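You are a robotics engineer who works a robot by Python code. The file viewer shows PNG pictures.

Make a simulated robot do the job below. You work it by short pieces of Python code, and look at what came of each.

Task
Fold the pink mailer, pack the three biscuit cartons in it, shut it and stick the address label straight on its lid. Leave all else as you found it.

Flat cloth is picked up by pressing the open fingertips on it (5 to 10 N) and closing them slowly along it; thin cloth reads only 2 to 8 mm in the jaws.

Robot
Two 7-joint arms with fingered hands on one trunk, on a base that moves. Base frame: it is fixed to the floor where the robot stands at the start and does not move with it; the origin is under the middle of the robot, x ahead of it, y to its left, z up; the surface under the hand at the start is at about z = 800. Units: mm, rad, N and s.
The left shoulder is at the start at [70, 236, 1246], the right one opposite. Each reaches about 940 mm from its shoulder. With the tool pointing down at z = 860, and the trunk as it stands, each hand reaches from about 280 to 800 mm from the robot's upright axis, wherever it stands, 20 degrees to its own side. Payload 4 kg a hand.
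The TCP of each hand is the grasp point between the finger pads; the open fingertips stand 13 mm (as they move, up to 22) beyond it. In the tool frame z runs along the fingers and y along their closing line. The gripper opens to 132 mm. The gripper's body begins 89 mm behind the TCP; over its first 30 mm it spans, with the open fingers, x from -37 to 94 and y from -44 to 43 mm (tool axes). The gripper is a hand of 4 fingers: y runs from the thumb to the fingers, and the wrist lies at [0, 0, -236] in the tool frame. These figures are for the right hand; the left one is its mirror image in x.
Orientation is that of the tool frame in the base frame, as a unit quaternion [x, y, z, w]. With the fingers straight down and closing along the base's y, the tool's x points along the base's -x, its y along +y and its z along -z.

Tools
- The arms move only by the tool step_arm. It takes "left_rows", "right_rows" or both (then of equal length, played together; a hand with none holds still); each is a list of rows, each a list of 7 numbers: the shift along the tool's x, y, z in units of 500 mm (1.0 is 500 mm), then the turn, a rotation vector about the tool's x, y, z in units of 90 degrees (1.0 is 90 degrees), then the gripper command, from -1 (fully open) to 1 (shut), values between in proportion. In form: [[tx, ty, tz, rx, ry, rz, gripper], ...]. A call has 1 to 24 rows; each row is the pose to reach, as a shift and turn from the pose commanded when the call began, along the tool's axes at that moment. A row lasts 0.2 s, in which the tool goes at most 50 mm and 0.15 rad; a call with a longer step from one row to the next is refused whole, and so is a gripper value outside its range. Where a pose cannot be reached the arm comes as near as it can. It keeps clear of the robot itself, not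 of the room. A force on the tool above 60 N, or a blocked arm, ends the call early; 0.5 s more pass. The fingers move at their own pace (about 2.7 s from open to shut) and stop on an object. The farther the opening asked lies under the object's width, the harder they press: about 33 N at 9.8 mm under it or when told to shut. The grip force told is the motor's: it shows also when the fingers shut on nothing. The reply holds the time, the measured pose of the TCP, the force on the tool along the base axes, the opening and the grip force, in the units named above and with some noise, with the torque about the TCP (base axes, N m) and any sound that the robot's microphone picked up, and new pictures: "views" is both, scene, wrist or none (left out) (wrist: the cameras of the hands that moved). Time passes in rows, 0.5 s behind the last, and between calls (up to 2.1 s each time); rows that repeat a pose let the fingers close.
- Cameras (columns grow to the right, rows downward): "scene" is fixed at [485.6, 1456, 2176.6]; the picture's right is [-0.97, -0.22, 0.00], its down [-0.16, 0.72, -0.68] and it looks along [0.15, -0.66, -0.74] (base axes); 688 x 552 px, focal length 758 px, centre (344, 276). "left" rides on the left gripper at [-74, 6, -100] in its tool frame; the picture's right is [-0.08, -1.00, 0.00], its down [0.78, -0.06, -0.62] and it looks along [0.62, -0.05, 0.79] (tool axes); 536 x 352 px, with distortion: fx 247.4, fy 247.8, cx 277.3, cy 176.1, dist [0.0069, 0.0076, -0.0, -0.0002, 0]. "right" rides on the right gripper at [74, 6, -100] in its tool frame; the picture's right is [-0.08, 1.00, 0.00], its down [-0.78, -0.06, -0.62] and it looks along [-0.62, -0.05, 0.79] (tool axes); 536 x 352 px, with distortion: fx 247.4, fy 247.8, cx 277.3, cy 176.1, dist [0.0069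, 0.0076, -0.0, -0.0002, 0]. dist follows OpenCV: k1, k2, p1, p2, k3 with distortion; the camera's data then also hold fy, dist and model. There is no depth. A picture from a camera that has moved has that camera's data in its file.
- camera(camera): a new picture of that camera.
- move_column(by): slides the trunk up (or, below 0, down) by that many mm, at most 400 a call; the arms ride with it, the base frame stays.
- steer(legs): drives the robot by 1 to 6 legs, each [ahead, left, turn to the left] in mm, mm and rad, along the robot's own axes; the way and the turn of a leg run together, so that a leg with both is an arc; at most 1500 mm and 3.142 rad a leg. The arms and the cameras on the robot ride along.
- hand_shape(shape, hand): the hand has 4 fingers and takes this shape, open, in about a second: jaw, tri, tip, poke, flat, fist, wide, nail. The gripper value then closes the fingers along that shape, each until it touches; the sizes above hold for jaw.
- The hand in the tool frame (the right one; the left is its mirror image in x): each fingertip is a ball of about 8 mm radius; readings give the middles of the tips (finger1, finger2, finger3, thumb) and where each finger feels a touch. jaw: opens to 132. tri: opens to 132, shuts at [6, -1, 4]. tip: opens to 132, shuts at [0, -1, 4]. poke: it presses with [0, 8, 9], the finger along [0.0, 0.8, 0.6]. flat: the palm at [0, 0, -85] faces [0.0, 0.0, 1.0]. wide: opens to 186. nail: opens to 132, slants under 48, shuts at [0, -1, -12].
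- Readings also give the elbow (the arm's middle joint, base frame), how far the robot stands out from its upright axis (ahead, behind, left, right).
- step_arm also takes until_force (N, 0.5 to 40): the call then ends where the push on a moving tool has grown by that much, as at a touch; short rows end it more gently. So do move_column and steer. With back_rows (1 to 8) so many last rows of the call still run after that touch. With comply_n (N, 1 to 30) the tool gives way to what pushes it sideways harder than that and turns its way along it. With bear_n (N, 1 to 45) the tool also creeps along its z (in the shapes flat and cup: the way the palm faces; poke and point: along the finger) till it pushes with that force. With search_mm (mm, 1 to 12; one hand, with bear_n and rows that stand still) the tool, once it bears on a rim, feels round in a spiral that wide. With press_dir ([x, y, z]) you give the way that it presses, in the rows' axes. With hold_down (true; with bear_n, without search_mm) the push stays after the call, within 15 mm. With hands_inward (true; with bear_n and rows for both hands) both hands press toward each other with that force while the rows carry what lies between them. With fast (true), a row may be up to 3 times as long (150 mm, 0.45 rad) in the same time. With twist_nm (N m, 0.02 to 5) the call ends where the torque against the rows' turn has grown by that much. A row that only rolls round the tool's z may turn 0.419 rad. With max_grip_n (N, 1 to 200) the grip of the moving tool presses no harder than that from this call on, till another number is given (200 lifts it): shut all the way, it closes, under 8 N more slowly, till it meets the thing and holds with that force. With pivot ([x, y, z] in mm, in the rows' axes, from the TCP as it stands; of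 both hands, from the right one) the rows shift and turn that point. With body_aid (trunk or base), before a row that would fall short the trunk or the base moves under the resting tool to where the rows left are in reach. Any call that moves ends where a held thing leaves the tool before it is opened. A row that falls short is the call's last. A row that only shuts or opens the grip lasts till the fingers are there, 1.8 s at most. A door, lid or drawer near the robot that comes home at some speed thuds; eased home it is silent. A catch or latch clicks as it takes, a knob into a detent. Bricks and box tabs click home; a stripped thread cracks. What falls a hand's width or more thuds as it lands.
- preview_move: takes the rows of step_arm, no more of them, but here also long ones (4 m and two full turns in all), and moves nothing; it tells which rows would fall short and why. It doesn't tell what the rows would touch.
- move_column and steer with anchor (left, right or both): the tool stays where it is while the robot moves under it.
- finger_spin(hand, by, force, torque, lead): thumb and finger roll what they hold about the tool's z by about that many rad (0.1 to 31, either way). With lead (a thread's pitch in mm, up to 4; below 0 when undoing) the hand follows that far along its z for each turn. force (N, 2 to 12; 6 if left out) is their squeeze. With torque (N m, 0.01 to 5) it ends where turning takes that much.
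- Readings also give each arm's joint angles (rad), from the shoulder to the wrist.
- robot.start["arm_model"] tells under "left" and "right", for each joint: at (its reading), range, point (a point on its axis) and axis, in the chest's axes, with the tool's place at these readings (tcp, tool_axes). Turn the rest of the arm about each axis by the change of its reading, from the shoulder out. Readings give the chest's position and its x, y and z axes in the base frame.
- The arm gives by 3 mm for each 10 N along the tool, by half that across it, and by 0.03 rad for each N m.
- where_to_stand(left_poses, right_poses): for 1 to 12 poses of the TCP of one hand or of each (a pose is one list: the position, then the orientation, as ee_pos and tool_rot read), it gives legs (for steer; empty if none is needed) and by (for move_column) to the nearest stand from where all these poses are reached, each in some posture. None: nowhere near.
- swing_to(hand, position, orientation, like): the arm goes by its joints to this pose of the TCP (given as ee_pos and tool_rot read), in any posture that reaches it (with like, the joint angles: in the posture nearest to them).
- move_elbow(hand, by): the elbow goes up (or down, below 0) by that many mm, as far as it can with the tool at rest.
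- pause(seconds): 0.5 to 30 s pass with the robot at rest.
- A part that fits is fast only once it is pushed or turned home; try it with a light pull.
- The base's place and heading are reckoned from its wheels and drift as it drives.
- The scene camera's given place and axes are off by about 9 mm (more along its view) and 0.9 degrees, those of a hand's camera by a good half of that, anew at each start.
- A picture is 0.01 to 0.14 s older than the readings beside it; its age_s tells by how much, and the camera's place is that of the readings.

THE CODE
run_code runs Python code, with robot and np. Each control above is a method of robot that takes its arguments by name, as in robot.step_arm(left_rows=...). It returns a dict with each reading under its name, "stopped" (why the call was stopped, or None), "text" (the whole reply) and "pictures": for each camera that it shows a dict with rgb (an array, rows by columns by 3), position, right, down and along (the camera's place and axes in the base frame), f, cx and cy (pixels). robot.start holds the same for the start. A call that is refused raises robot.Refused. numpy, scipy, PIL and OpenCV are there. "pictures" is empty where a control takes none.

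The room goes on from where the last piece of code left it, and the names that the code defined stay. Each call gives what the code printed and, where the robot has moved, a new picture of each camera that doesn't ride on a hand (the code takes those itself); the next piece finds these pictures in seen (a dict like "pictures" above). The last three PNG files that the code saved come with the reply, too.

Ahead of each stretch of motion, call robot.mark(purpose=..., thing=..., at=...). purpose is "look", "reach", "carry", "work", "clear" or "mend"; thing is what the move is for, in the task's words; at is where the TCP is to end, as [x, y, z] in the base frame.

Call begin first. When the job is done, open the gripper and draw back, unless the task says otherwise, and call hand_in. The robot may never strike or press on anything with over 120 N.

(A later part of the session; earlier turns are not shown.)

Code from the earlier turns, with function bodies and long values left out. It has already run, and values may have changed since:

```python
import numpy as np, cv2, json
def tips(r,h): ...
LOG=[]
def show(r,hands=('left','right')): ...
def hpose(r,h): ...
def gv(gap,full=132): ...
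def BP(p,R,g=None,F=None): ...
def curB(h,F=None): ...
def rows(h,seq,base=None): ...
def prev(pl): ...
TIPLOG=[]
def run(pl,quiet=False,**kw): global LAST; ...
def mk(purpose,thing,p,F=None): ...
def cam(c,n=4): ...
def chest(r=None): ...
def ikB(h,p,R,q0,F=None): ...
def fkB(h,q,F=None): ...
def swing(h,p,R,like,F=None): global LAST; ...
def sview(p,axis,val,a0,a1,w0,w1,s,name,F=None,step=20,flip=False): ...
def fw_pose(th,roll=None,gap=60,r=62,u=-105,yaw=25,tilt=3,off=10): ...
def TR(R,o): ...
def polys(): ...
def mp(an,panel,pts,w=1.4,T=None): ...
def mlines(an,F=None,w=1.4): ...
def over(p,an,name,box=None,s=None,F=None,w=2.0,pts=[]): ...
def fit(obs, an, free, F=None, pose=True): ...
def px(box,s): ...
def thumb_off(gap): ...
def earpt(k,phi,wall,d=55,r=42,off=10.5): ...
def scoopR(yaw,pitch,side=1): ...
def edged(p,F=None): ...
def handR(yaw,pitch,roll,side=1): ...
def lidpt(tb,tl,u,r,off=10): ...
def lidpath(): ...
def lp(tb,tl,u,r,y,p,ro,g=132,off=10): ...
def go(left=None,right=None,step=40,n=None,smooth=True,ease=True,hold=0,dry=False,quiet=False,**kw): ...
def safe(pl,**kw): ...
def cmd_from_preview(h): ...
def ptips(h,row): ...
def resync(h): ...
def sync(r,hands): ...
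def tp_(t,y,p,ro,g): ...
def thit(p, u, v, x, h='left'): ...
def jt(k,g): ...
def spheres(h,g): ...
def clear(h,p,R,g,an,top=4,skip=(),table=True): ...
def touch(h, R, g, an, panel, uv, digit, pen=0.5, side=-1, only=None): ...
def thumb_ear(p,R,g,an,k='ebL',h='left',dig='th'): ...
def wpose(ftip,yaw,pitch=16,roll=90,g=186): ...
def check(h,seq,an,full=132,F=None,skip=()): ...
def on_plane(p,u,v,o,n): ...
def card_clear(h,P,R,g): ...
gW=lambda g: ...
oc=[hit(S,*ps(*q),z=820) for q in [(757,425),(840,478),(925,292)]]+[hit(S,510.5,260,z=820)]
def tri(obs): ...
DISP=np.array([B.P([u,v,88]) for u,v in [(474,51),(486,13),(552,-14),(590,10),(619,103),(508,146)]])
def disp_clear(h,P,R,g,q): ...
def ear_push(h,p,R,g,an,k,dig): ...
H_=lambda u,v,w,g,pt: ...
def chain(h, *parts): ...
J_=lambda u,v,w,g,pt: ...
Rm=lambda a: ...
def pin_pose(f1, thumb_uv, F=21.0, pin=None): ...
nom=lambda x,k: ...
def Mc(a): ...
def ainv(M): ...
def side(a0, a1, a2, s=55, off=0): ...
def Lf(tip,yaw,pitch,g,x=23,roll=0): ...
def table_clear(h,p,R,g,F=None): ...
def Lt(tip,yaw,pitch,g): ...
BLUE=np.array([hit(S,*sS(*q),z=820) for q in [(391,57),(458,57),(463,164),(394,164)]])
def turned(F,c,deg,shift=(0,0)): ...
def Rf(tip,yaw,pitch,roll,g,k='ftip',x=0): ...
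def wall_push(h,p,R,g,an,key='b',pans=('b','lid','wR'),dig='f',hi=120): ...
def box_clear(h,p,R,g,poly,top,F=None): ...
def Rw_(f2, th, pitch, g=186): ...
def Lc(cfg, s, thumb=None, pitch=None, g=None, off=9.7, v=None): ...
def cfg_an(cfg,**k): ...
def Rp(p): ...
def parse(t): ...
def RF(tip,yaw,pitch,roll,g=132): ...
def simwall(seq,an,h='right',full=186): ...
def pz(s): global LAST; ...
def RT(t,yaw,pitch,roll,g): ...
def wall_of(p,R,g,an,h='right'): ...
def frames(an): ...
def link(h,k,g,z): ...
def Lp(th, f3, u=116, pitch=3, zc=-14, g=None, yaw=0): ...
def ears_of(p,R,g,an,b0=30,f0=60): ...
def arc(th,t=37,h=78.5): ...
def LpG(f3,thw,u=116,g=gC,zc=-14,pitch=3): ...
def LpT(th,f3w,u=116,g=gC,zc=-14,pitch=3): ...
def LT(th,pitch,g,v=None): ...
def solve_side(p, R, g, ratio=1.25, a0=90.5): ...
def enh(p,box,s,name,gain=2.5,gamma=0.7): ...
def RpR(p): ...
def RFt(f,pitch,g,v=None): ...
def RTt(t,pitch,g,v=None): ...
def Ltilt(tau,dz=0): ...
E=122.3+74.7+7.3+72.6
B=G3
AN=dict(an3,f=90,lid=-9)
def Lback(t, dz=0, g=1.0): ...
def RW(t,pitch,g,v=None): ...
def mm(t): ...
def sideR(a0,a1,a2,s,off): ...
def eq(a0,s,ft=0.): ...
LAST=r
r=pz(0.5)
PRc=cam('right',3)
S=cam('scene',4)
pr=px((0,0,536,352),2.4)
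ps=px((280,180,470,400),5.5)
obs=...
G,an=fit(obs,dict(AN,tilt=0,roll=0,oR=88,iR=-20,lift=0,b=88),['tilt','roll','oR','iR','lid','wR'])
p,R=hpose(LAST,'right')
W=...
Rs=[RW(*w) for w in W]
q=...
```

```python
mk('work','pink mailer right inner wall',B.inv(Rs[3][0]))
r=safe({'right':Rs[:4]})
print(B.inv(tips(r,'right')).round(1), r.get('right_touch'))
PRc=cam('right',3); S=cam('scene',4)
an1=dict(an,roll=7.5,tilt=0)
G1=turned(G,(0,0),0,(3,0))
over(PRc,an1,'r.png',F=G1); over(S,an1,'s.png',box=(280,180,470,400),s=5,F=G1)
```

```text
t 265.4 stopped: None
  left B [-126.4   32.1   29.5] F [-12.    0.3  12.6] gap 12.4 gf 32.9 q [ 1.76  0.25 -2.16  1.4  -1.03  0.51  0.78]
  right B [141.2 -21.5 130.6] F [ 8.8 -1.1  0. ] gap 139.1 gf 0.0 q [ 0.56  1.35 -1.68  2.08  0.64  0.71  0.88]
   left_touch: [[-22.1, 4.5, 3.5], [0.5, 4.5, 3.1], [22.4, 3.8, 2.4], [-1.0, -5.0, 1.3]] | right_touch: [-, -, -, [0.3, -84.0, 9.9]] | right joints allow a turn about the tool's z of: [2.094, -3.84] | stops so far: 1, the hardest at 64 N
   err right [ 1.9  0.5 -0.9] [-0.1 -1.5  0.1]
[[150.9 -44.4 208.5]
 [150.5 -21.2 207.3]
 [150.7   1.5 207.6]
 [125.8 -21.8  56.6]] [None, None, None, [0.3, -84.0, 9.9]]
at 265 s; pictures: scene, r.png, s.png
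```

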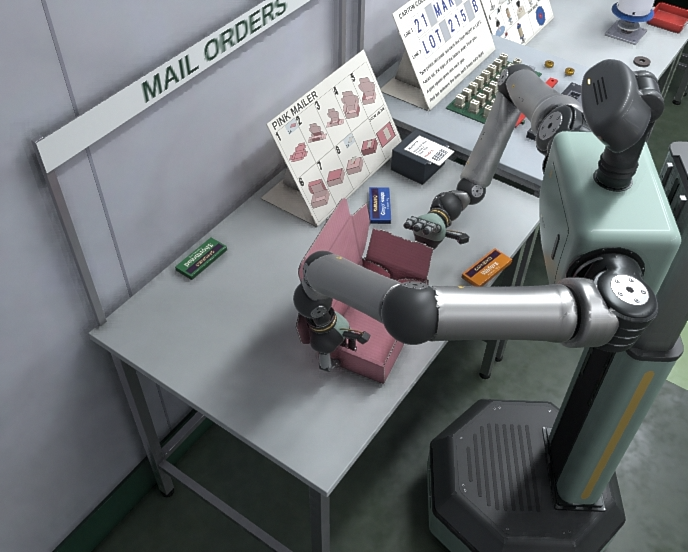

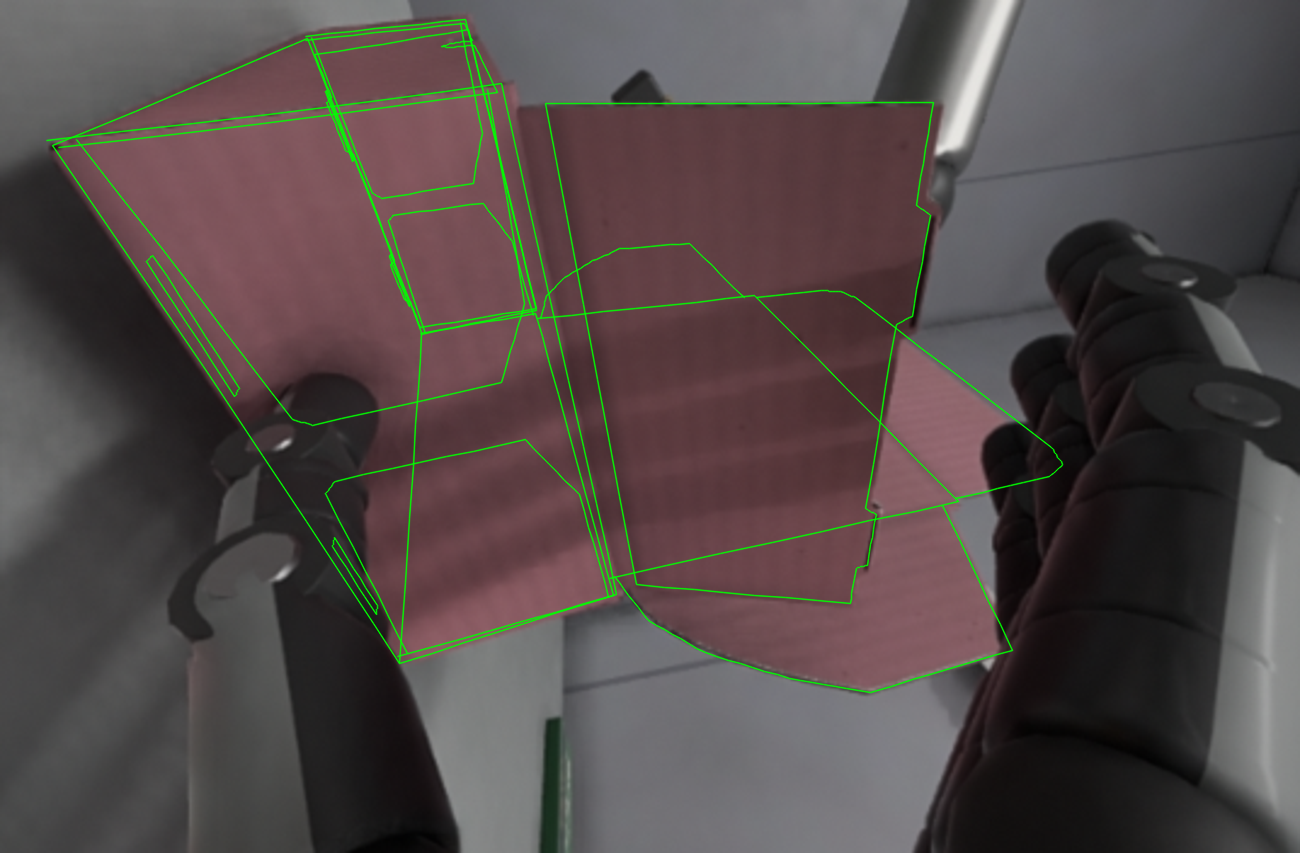

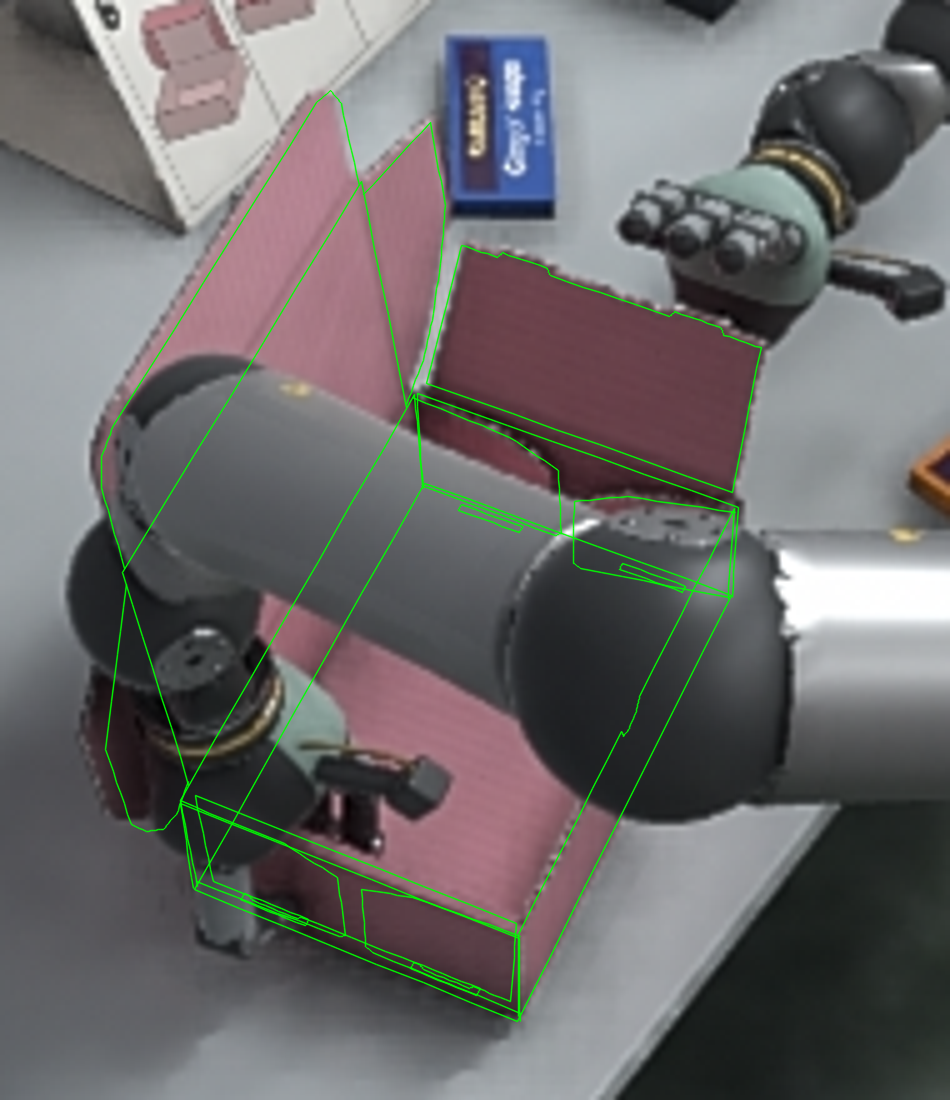

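```python
W=[((122.7,56),-11,128),((122.3,59),-11,116),((121.7,62),-10,104),((121,65.5),-9,92),((121,65.5),-9,92)]
mk('work','pink mailer right inner wall',RTt((125,26),15,92)[0])
r=safe({'right':[RW(*w) for w in W]})
print(B.inv(tips(r,'right')).round(1), r.get('right_touch'))
if r['right_finger_gap']>98 and not r['stopped']:
    r=pz(0.8); print(r['right_finger_gap'])
if r['right_finger_gap']<=98 and not r['stopped']:
    W=[((121.5,61),-5,92),((122.5,52),0,92),((123.5,42),5,92),((124.5,33),10,92),((126,26),15,92)]
    r=safe({'right':[RW(*w) for w in W]})
    print(B.inv(tips(r,'right')).round(1), r.get('right_touch'))
PRc=cam('right',3); S=cam('scene',4)
an1=dict(an,roll=0,tilt=0,iR=30)
over(PRc,an1,'r.png',F=G); over(S,an1,'s.png',box=(280,180,470,400),s=5,F=G)
```

```text
t 266.9 stopped: None
  left B [-126.6   32.4   29.4] F [-10.1   1.   12.6] gap 12.7 gf 33.5 q [ 1.76  0.25 -2.16  1.4  -1.03  0.51  0.78]
  right B [137.2 -22.8 119.6] F [ 5.6 -1.6  0.1] gap 90.5 gf 0.0 q [ 0.57  1.34 -1.68  2.07  0.61  0.69  0.86]
   left_touch: [[-22.9, 2.5, 3.7], [0.5, 3.9, 2.8], [22.7, 4.3, 3.3], [-0.6, -5.9, 0.8]] | right_touch: [-, -, -, [-2.1, -53.7, 15.5]] | right joints allow a turn about the tool's z of: [2.094, -3.84] | stops so far: 1, the hardest at 64 N
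   err right [ 3.5 -0.8 -0.1] [ 0.  -0.9  0.2]
[[ 1.386e+02 -4.550e+01  1.670e+02]
 [ 1.374e+02 -2.360e+01  1.666e+02]
 [ 1.382e+02  1.000e-01  1.669e+02]
 [ 1.251e+02 -2.290e+01  7.200e+01]] [None, None, None, [-2.1, -53.7, 15.5]]
t 268.8 stopped: None
  left B [-123.2   31.5   28.1] F [-6.   2.7 12.2] gap 12.6 gf 32.9 q [ 1.75  0.24 -2.16  1.4  -1.03  0.51  0.78]
  right B [117.8 -22.1  91.3] F [ 8.9  0.9 24.4] gap 99.7 gf 0.1 q [ 0.72  1.44 -1.61  2.25  0.16  0.29  0.81]
   left_touch: [[-22.9, 4.0, 2.3], [0.0, 4.4, 3.4], [23.5, 4.9, 2.8], [0.1, -5.4, 1.0]] | right_touch: [[22.9, 61.2, -31.0], [-0.2, 58.6, -29.2], [-22.5, 58.4, -28.7], [-2.9, -59.7, 11.4]] | right joints allow a turn about the tool's z of: [2.094, -3.84] | stops so far: 1, the hardest at 64 N
   err right [ 2.3 -0.1 10.7] [0.2 0.5 0.2]
[[ 98.1 -45.2 152. ]
 [ 99.5 -22.7 148.5]
 [ 98.9   0.6 148.8]
 [127.9 -21.4  33.9]] [[22.9, 61.2, -31.0], [-0.2, 58.6, -29.2], [-22.5, 58.4, -28.7], [-2.9, -59.7, 11.4]]
at 269 s; pictures: scene, r.png, s.png
```

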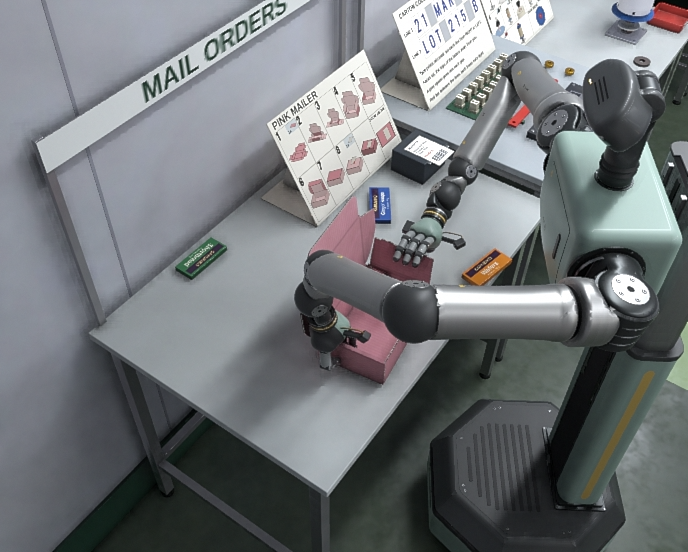

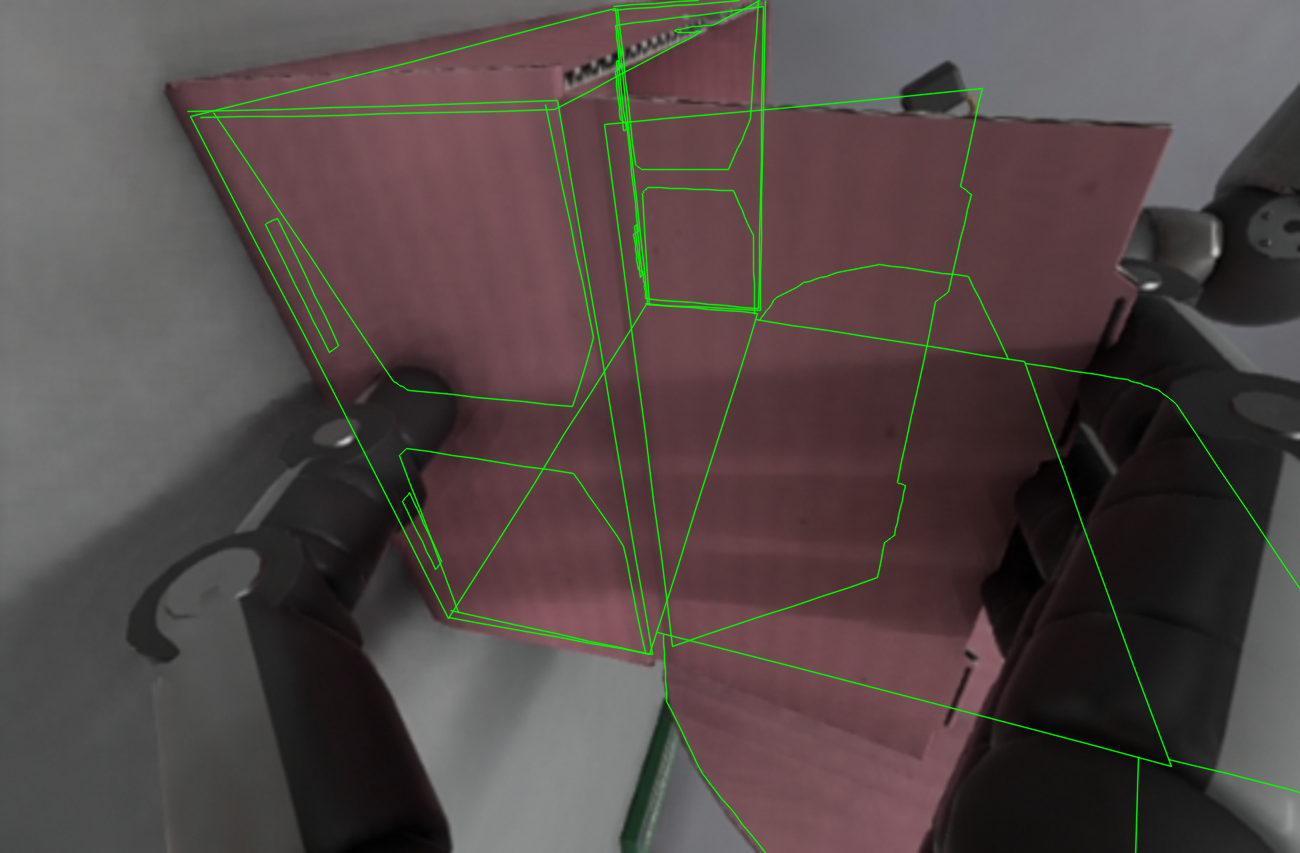

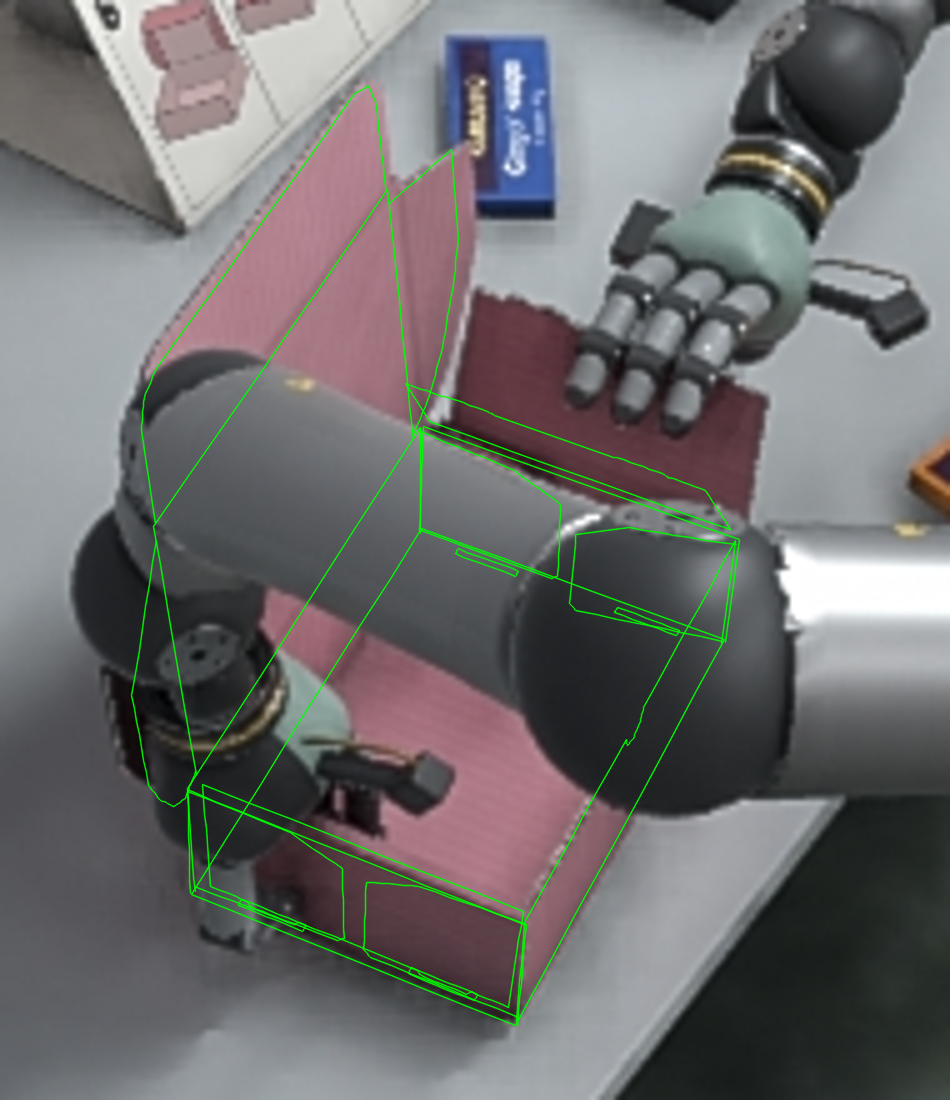

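```python
print(LOG[-2]); 
PRc=cam('right',3); S=cam('scene',4)
enh(PRc,(0,0,536,352),2.4,'r.png',gain=1.6,gamma=0.8)
enh(S,(280,180,470,400),5.5,'s.png',gain=1.2,gamma=0.9)
print(LAST['right_fingertips'])
```

```text
clock: 266.9
left_ee_pos: [703.7, 477.8, 829.4]
left_tool_rot: [0.986, -0.113, -0.086, 0.089]
left_contact_force: [3.4, 9.6, 12.6]
left_moment: [-0.13, 0.07, -0.05]
left_finger_gap: 12.7
left_finger_force: 33.5
left_shape: wide
left_fingertips: [[-22.9, 8.1, 2.1], [-0.6, 8.6, 2.9], [22.9, 8.1, 3.2], [-0.2, -11.4, 1.4]]
left_touch: [[-22.9, 2.5, 3.7], [0.5, 3.9, 2.8], [22.7, 4.3, 3.3], [-0.6, -5.9, 0.8]]
left_joint angles: [1.756, 0.25, -2.159, 1.403, -1.03, 0.51, 0.778]
left_elbow: [541.5, 675.9, 1258.2]
right_ee_pos: [587.8, 234.5, 919.6]
right_tool_rot: [0.077, 0.651, 0.75, 0.089]
right_contact_force: [-2.9, -5.1, 0.1]
right_moment: [-0.26, 0.08, -0.02]
right_finger_gap: 90.5
right_finger_force: 0.0
right_shape: wide
right_fingertips: [[22.7, 47.1, 5.3], [0.8, 46.6, 6.4], [-22.9, 47.0, 5.6], [0.1, -48.8, 5.2]]
right_touch: [-, -, -, [-2.1, -53.7, 15.5]]
right_joint angles: [0.567, 1.34, -1.677, 2.072, 0.606, 0.686, 0.86]
right_elbow: [411.6, -223.4, 1116.9]
right joints allow a turn about the tool's z of: [2.094, -3.84]
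trunk travel left (down, up): [-690.0, 250.0]
robot x, y, heading: [188.9, 311.8, 0.178]
stands out: [647.0, 288.0, 377.0, 640.0]
chest position: [189.2, 311.5, 1212.2]
chest axes: [[0.9847, 0.1745, -0.0019], [-0.1745, 0.9847, 0.0009], [0.002, -0.0006, 1.0]]
stops so far: 1, the hardest at 64 N
[[22.8, 63.8, 3.9], [0.4, 60.0, 3.4], [-23.0, 60.3, 3.8], [-0.5, -58.1, 4.5]]
at 269 s; pictures: r.png, s.png
```

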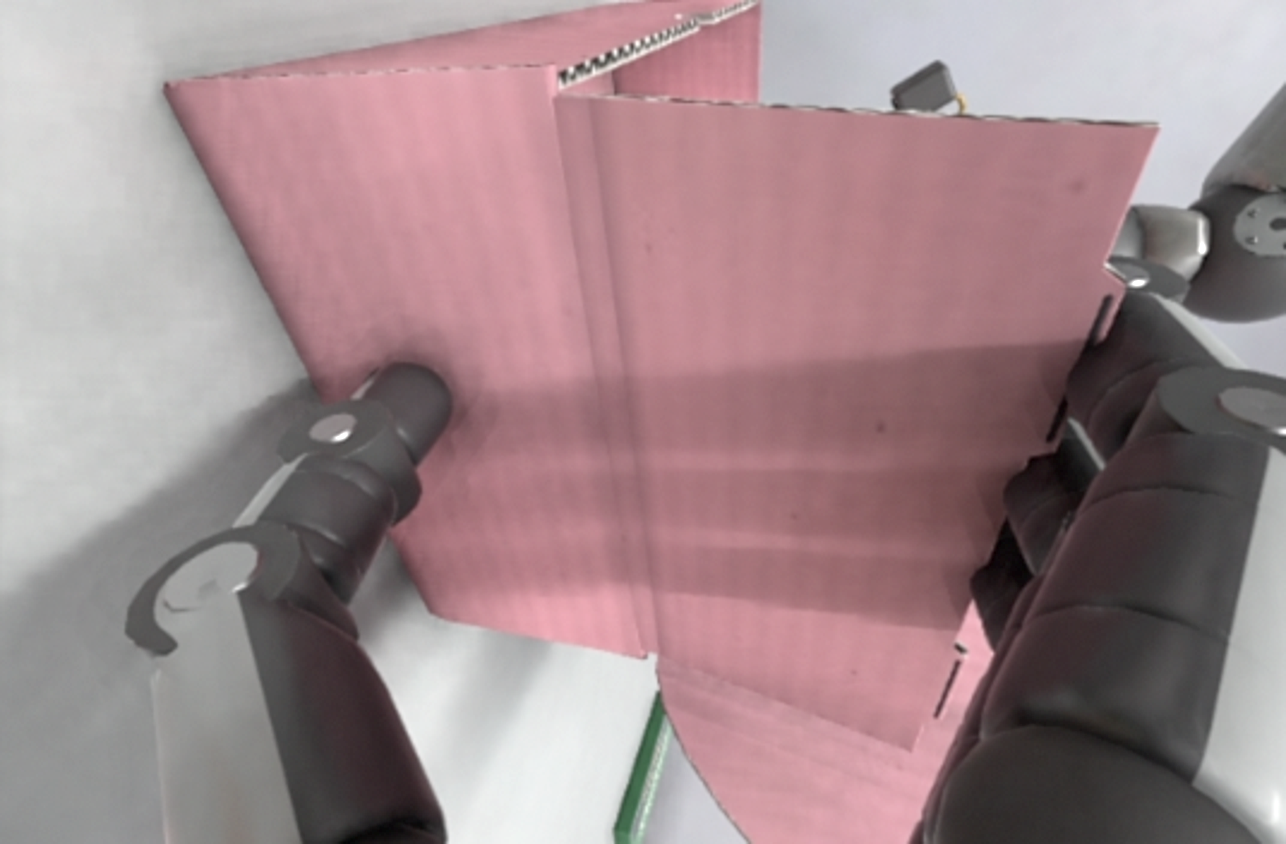

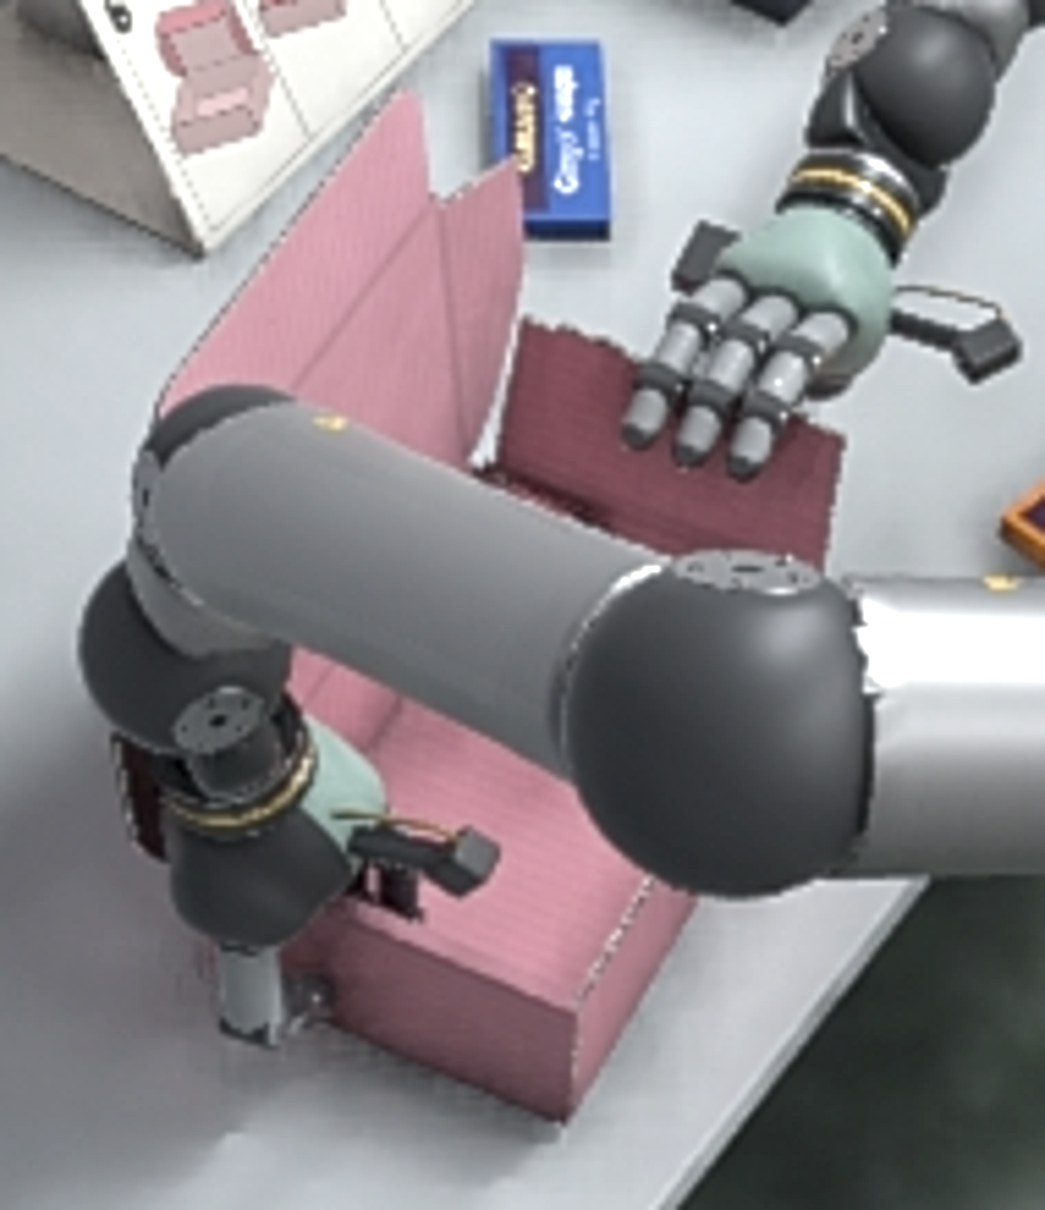

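```python
obs=[(PRc,'oR',(122.3,-80,0),pr(166,87)),(PRc,'oR',(197,-80,0),pr(555,66)),(PRc,'oR',(197,80,0),pr(645,657)),(PRc,'oR',(122.3,80,0),pr(430,612)),
     (PRc,'iR',(E,-72.8,0),pr(1158,126)),(PRc,'iR',(E,72.8,0),pr(915,752)),(PRc,'oL',(-197,-80,0),pr(760,2)),
     (S,'iR',(E,72.8,2.8),ps(523,320)),(S,'iR',(E,-72.8,2.8),ps(846,437)),
     (S,'oL',(-122.3,-80,0),ps(568,1121)),(S,'oL',(-197,-80,0),ps(574,1012)),(S,'lid',(111.5,307.4,2.8),ps(441,206)),(S,'wR',(177.3,277.7,2.8),ps(518,155))]
G,an=fit(obs,dict(an,tilt=0,roll=0),['tilt','roll','oR','iR','lid','wR'])
over(PRc,an,'r.png',F=G)
for pan,u in (('base',122.3),('oR',197),('iR',204.3),('iR',E)): print(pan,B.inv(G.P(mp(an,pan,(u,-22))[0])).round(1))
p,R=hpose(LAST,'right')
print(B.inv(p+np.array(LAST['right_touch'])@R.T).round(1))
for h,sh_,g,t in TIPLOG[-12:]:
    if h=='right': t=np.array(t); print(g,(t[1,1]-t[3,1]-17.5).round(1))
```

```text
res [ 0.3 -1.9 -0.5  0.3 -0.7 -0.7  1.1  3.1 -0.1  0.3  0.   0.1 -0.7 -1.1
 -1.5 -0.4 -1.5 -0.1 -1.   1.5 -0.5  1.3  0.1 -0.5 -0.3  1. ]
shift [-4.1  0.7  0. ] turn -1.56 {'tilt': 0.1, 'roll': 0.3, 'oR': 91.6, 'iR': -13.5, 'lid': -4.2, 'wR': -0.6}
base [117.5 -24.6   3.1]
oR [115.  -24.3  77.8]
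iR [115.6 -24.3  85. ]
iR [130.2 -24.6 156.1]
[[132.6 -45.2 158.2]
 [131.4 -22.1 155.3]
 [130.9   0.2 155.1]
 [121.6 -19.1  30.7]]
46.1 46.2
46.1 46.2
41.0 34.1
104.4 110.8
139.1 135.2
90.5 77.9
99.7 100.6
at 269 s; pictures: r.png
```

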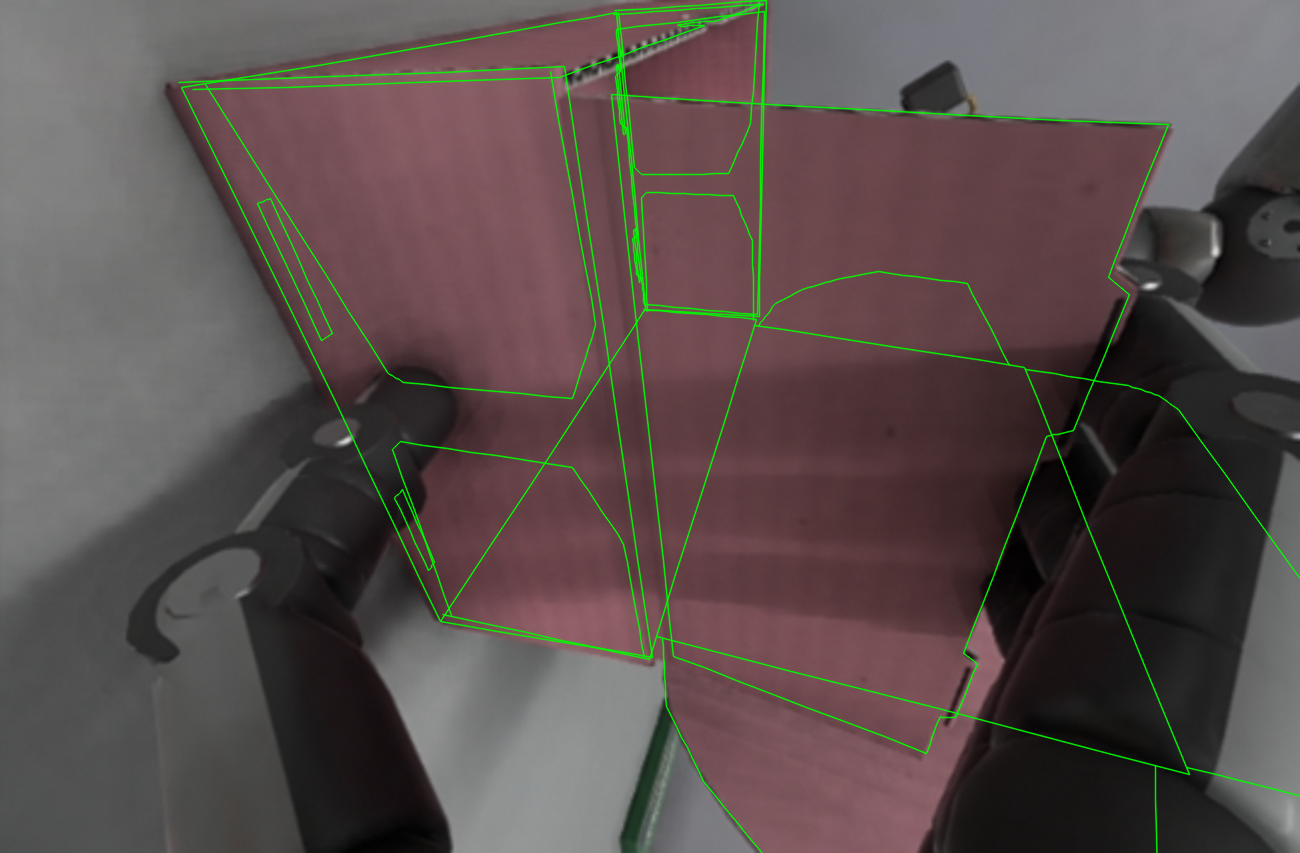

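```python
def gapnow(r,h='right'):
    t=np.array(r[h+'_fingertips']); return round(float(t[:3,1].mean()-t[3,1]-17.5),1)
def settle(h,g,tol=5,n=4):
    r=LAST
    for i in range(n):
        if abs(gapnow(r,h)-g)<tol and abs(r[h+'_finger_gap']-g)<tol: return r
        r=pz(0.5); print('   gap',r[h+'_finger_gap'],gapnow(r,h))
    return r
mk('mend','pink mailer right inner wall',RTt((124,52),-8,140)[0])
p0,R0_=curB('right'); p1,_=RTt((125.5,36),14,140)
Rs=[BP(p0+(p1-p0)*k,RpR(15-k),gW(140)) for k in (.3,.55,.8,1)]
r=safe({'right':Rs}); print(gapnow(r)); r=settle('right',140,8)
print(B.inv(tips(r,'right')).round(1), r.get('right_touch'))
PRc=cam('right',3); over(PRc,an,'r.png',F=G)
```

```text
t 270.1 stopped: None
  left B [-124.5   33.2   27.7] F [-5.   1.9 12.7] gap 12.7 gf 33.0 q [ 1.76  0.25 -2.16  1.41 -1.03  0.5   0.78]
  right B [108.2 -22.4 113.2] F [ 2.3 -0.7 -1. ] gap 137.5 gf 0.0 q [ 0.75  1.46 -1.58  2.31  0.12  0.25  0.85]
   left_touch: [[-23.1, 4.4, 2.6], [0.1, 4.3, 3.5], [22.7, 5.8, 2.5], [0.2, -5.6, 1.1]] | right_touch: [-, -, -, [-0.1, -79.7, 6.2]] | right joints allow a turn about the tool's z of: [2.094, -3.84] | stops so far: 1, the hardest at 64 N
   err right [ 1.1 -0.4 -0.2] [ 0.1 -0.8  0.1]
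142.4
[[ 85.2 -46.  186.9]
 [ 85.2 -23.3 187.4]
 [ 85.3   0.2 187.5]
 [130.5 -22.4  33.9]] [None, None, None, [-0.1, -79.7, 6.2]]
at 270 s; pictures: scene, r.png
```

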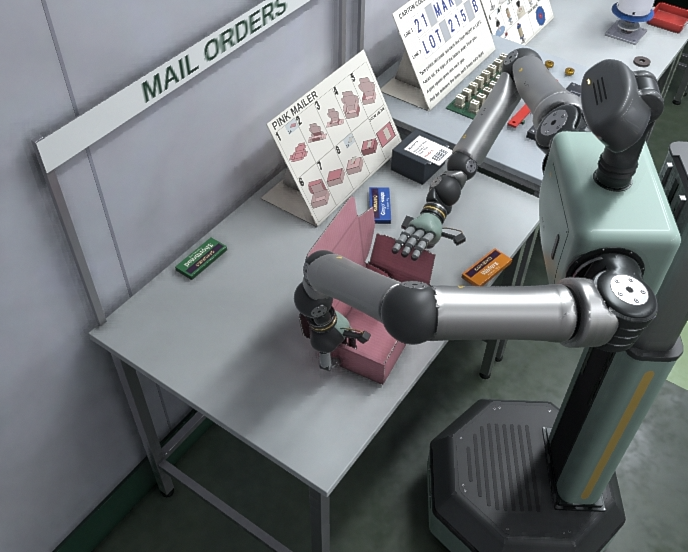

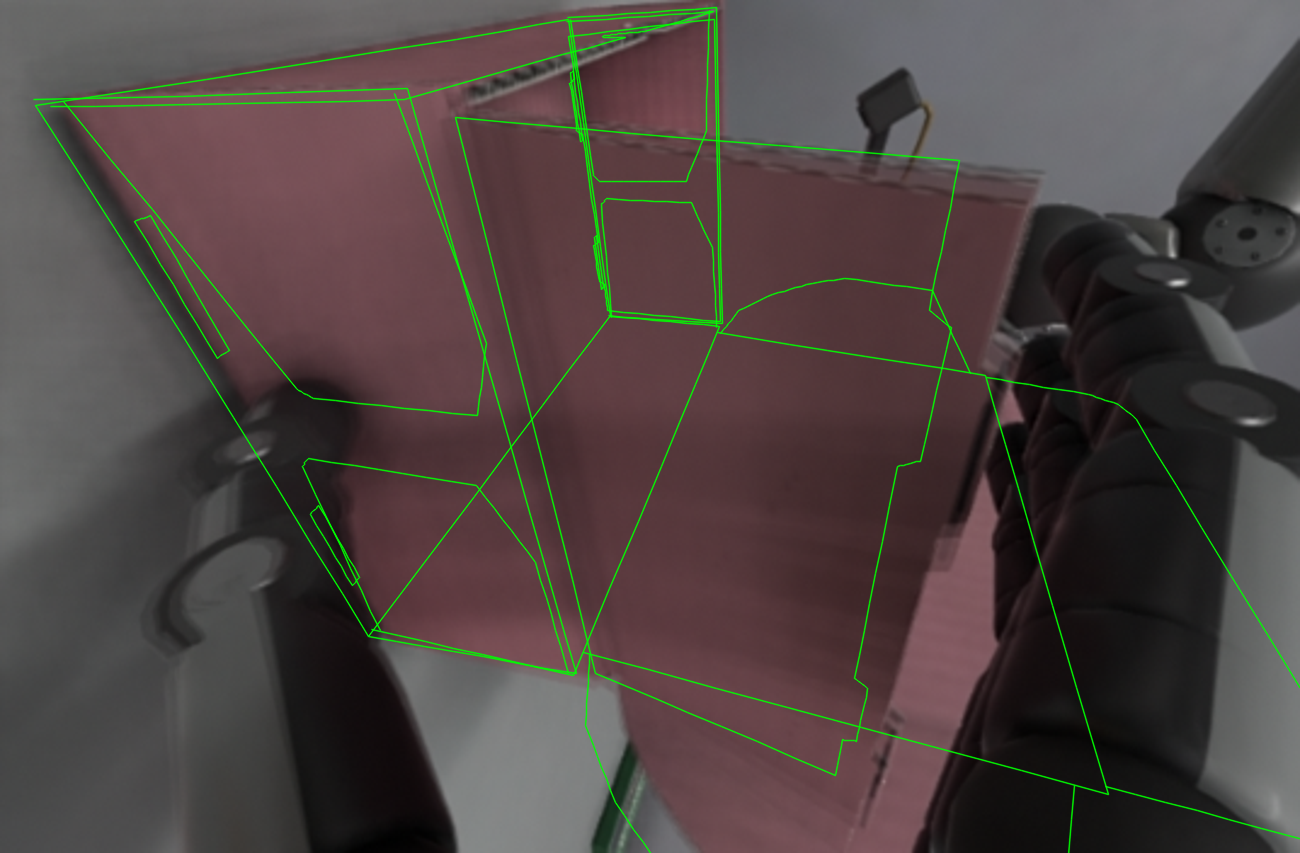

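```python
PRc=cam('right',3); S=cam('scene',4)
enh(PRc,(0,0,536,352),2.4,'r.png',gain=1.6,gamma=0.8)
enh(S,(280,180,470,400),5.5,'s.png',gain=1.2,gamma=0.9)
```

```text
at 270 s; pictures: r.png, s.png
```

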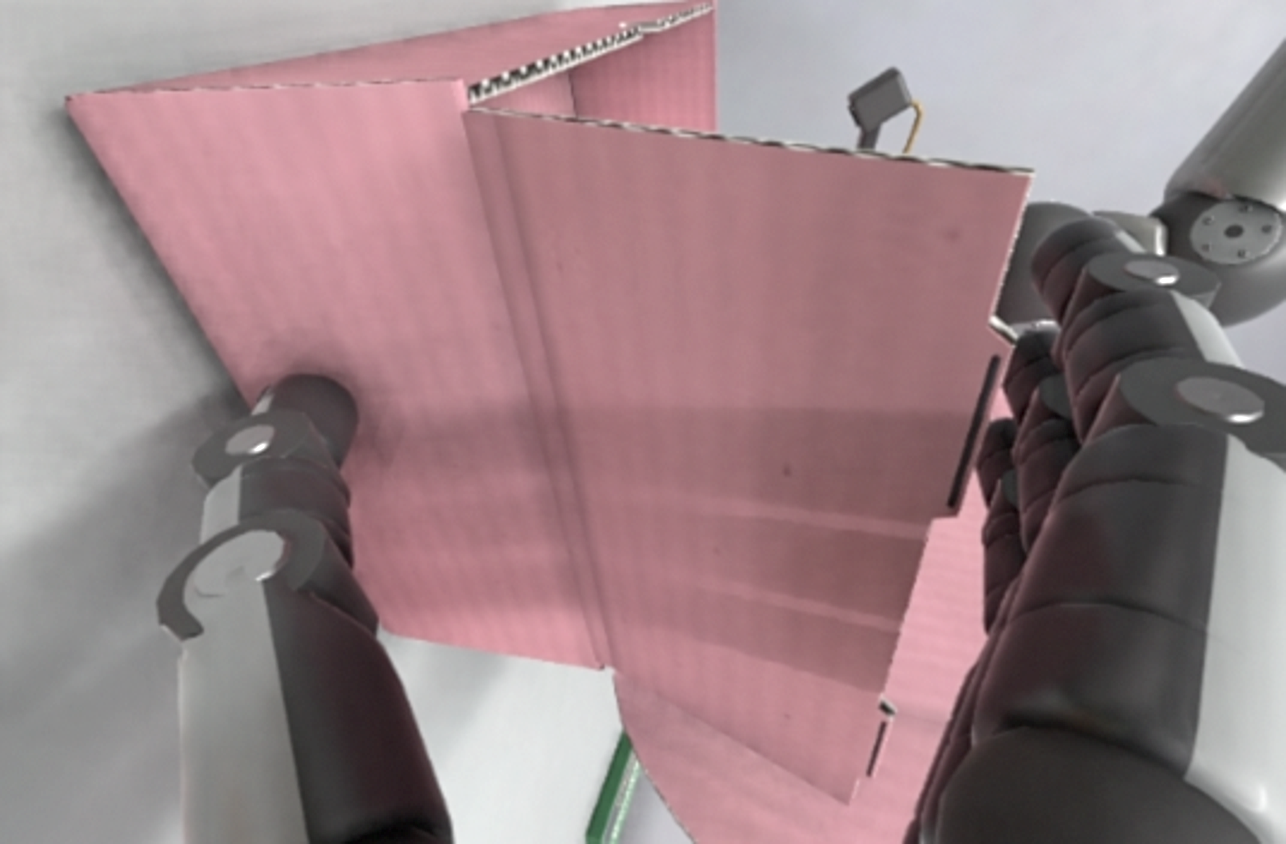

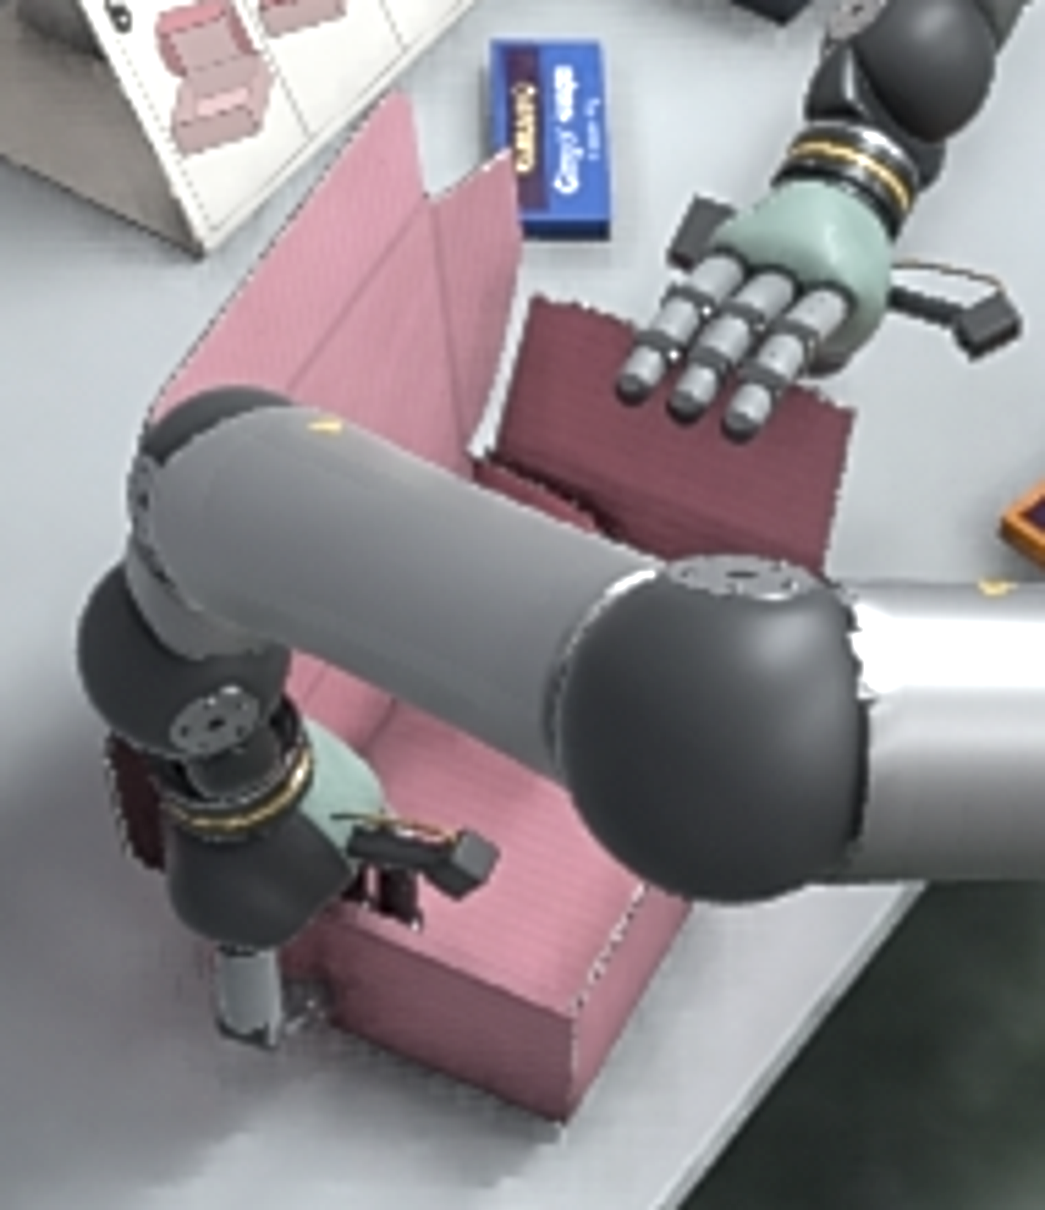

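```python
obs=[(PRc,'oR',(122.3,-80,0),pr(66,99)),(PRc,'oR',(197,-80,0),pr(464,80)),(PRc,'oR',(197,80,0),pr(602,668)),(PRc,'oR',(122.3,80,0),pr(385,631)),
     (PRc,'iR',(E,-72.8,0),pr(1032,174)),(PRc,'iR',(E,72.8,0),pr(850,806)),(PRc,'oL',(-197,-80,0),pr(716,2)),
     (S,'iR',(E,72.8,2.8),ps(534,296)),(S,'iR',(E,-72.8,2.8),ps(856,412)),
     (S,'oL',(-122.3,-80,0),ps(566,1122)),(S,'oL',(-197,-80,0),ps(571,1017)),(S,'lid',(111.5,307.4,2.8),ps(432,204)),(S,'wR',(177.3,277.7,2.8),ps(510,150))]
G,an=fit(obs,dict(an,tilt=0,roll=0),['tilt','roll','oR','iR','lid','wR'])
for pan,u in (('base',122.3),('oR',197),('iR',204.3),('iR',E)): print(pan,B.inv(G.P(mp(an,pan,(u,-22))[0])).round(1))
W=[((125,39),8,140),((124.5,44),2,140),((124,50),-4,140),((123.5,55),-8,140),((123,59),-11,140)]
mk('mend','pink mailer right inner wall',RTt(*W[-1])[0])
r=safe({'right':[RW(*w) for w in W]})
print(gapnow(r),B.inv(tips(r,'right')).round(1), r.get('right_touch'))
PRc=cam('right',3); S=cam('scene',4)
an1=dict(an,roll=7.5,tilt=0)
G1=turned(G,(0,0),0,(2,0))
over(PRc,an1,'r.png',F=G1); over(S,an1,'s.png',box=(280,180,470,400),s=5,F=G1)
for pan,u in (('base',122.3),('oR',197),('iR',204.3),('iR',E)): print(pan,B.inv(G1.P(mp(an1,pan,(u,-22))[0])).round(1))
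```

```text
res [-0.1 -1.9 -0.3  0.1 -0.8 -0.8  0.9  1.9 -0.   0.6  0.6  0.2 -2.1  0.5
 -2.1  0.2 -1.7  0.4 -0.1  1.7 -0.1  1.8  0.1 -0.2 -0.2  0.6]
shift [-4.9 -0.2  0. ] turn -1.38 {'tilt': 0.2, 'roll': 2.6, 'oR': 91.3, 'iR': -23.4, 'lid': -4.1, 'wR': -0.6}
base [116.5 -25.1  12.9]
oR [111.4 -24.7  87.4]
iR [112.4 -24.7  94.7]
iR [136.5 -25.  163.1]
t 271.9 stopped: None
  left B [-125.6   31.    29.1] F [-8.8  0.9 12.3] gap 12.7 gf 32.9 q [ 1.76  0.25 -2.15  1.41 -1.03  0.51  0.78]
  right B [140.6 -20.8 138.1] F [ 5.2 -0.4 -0.2] gap 136.9 gf 0.2 q [ 0.63  1.37 -1.74  2.1   0.65  0.7   0.89]
   left_touch: [[-22.4, 3.3, 2.9], [0.3, 4.3, 3.6], [23.0, 5.3, 2.9], [0.3, -6.0, 0.9]] | right_touch: [-, -, -, [-6.0, -83.6, 10.6]] | right joints allow a turn about the tool's z of: [2.094, -3.84] | stops so far: 1, the hardest at 64 N
   err right [1.6 1.2 1.1] [ 0.  -0.9  0.1]
136.0 [[150.5 -43.5 215.1]
 [150.9 -21.5 215.1]
 [151.1   2.  215.1]
 [123.7 -21.1  64. ]] [None, None, None, [-6.0, -83.6, 10.6]]
base [116.6 -25.1  33.3]
oR [105.1 -24.9 107.1]
iR [105.5 -24.9 114.4]
iR [123.7 -25.3 184.7]
at 272 s; pictures: scene, r.png, s.png
```

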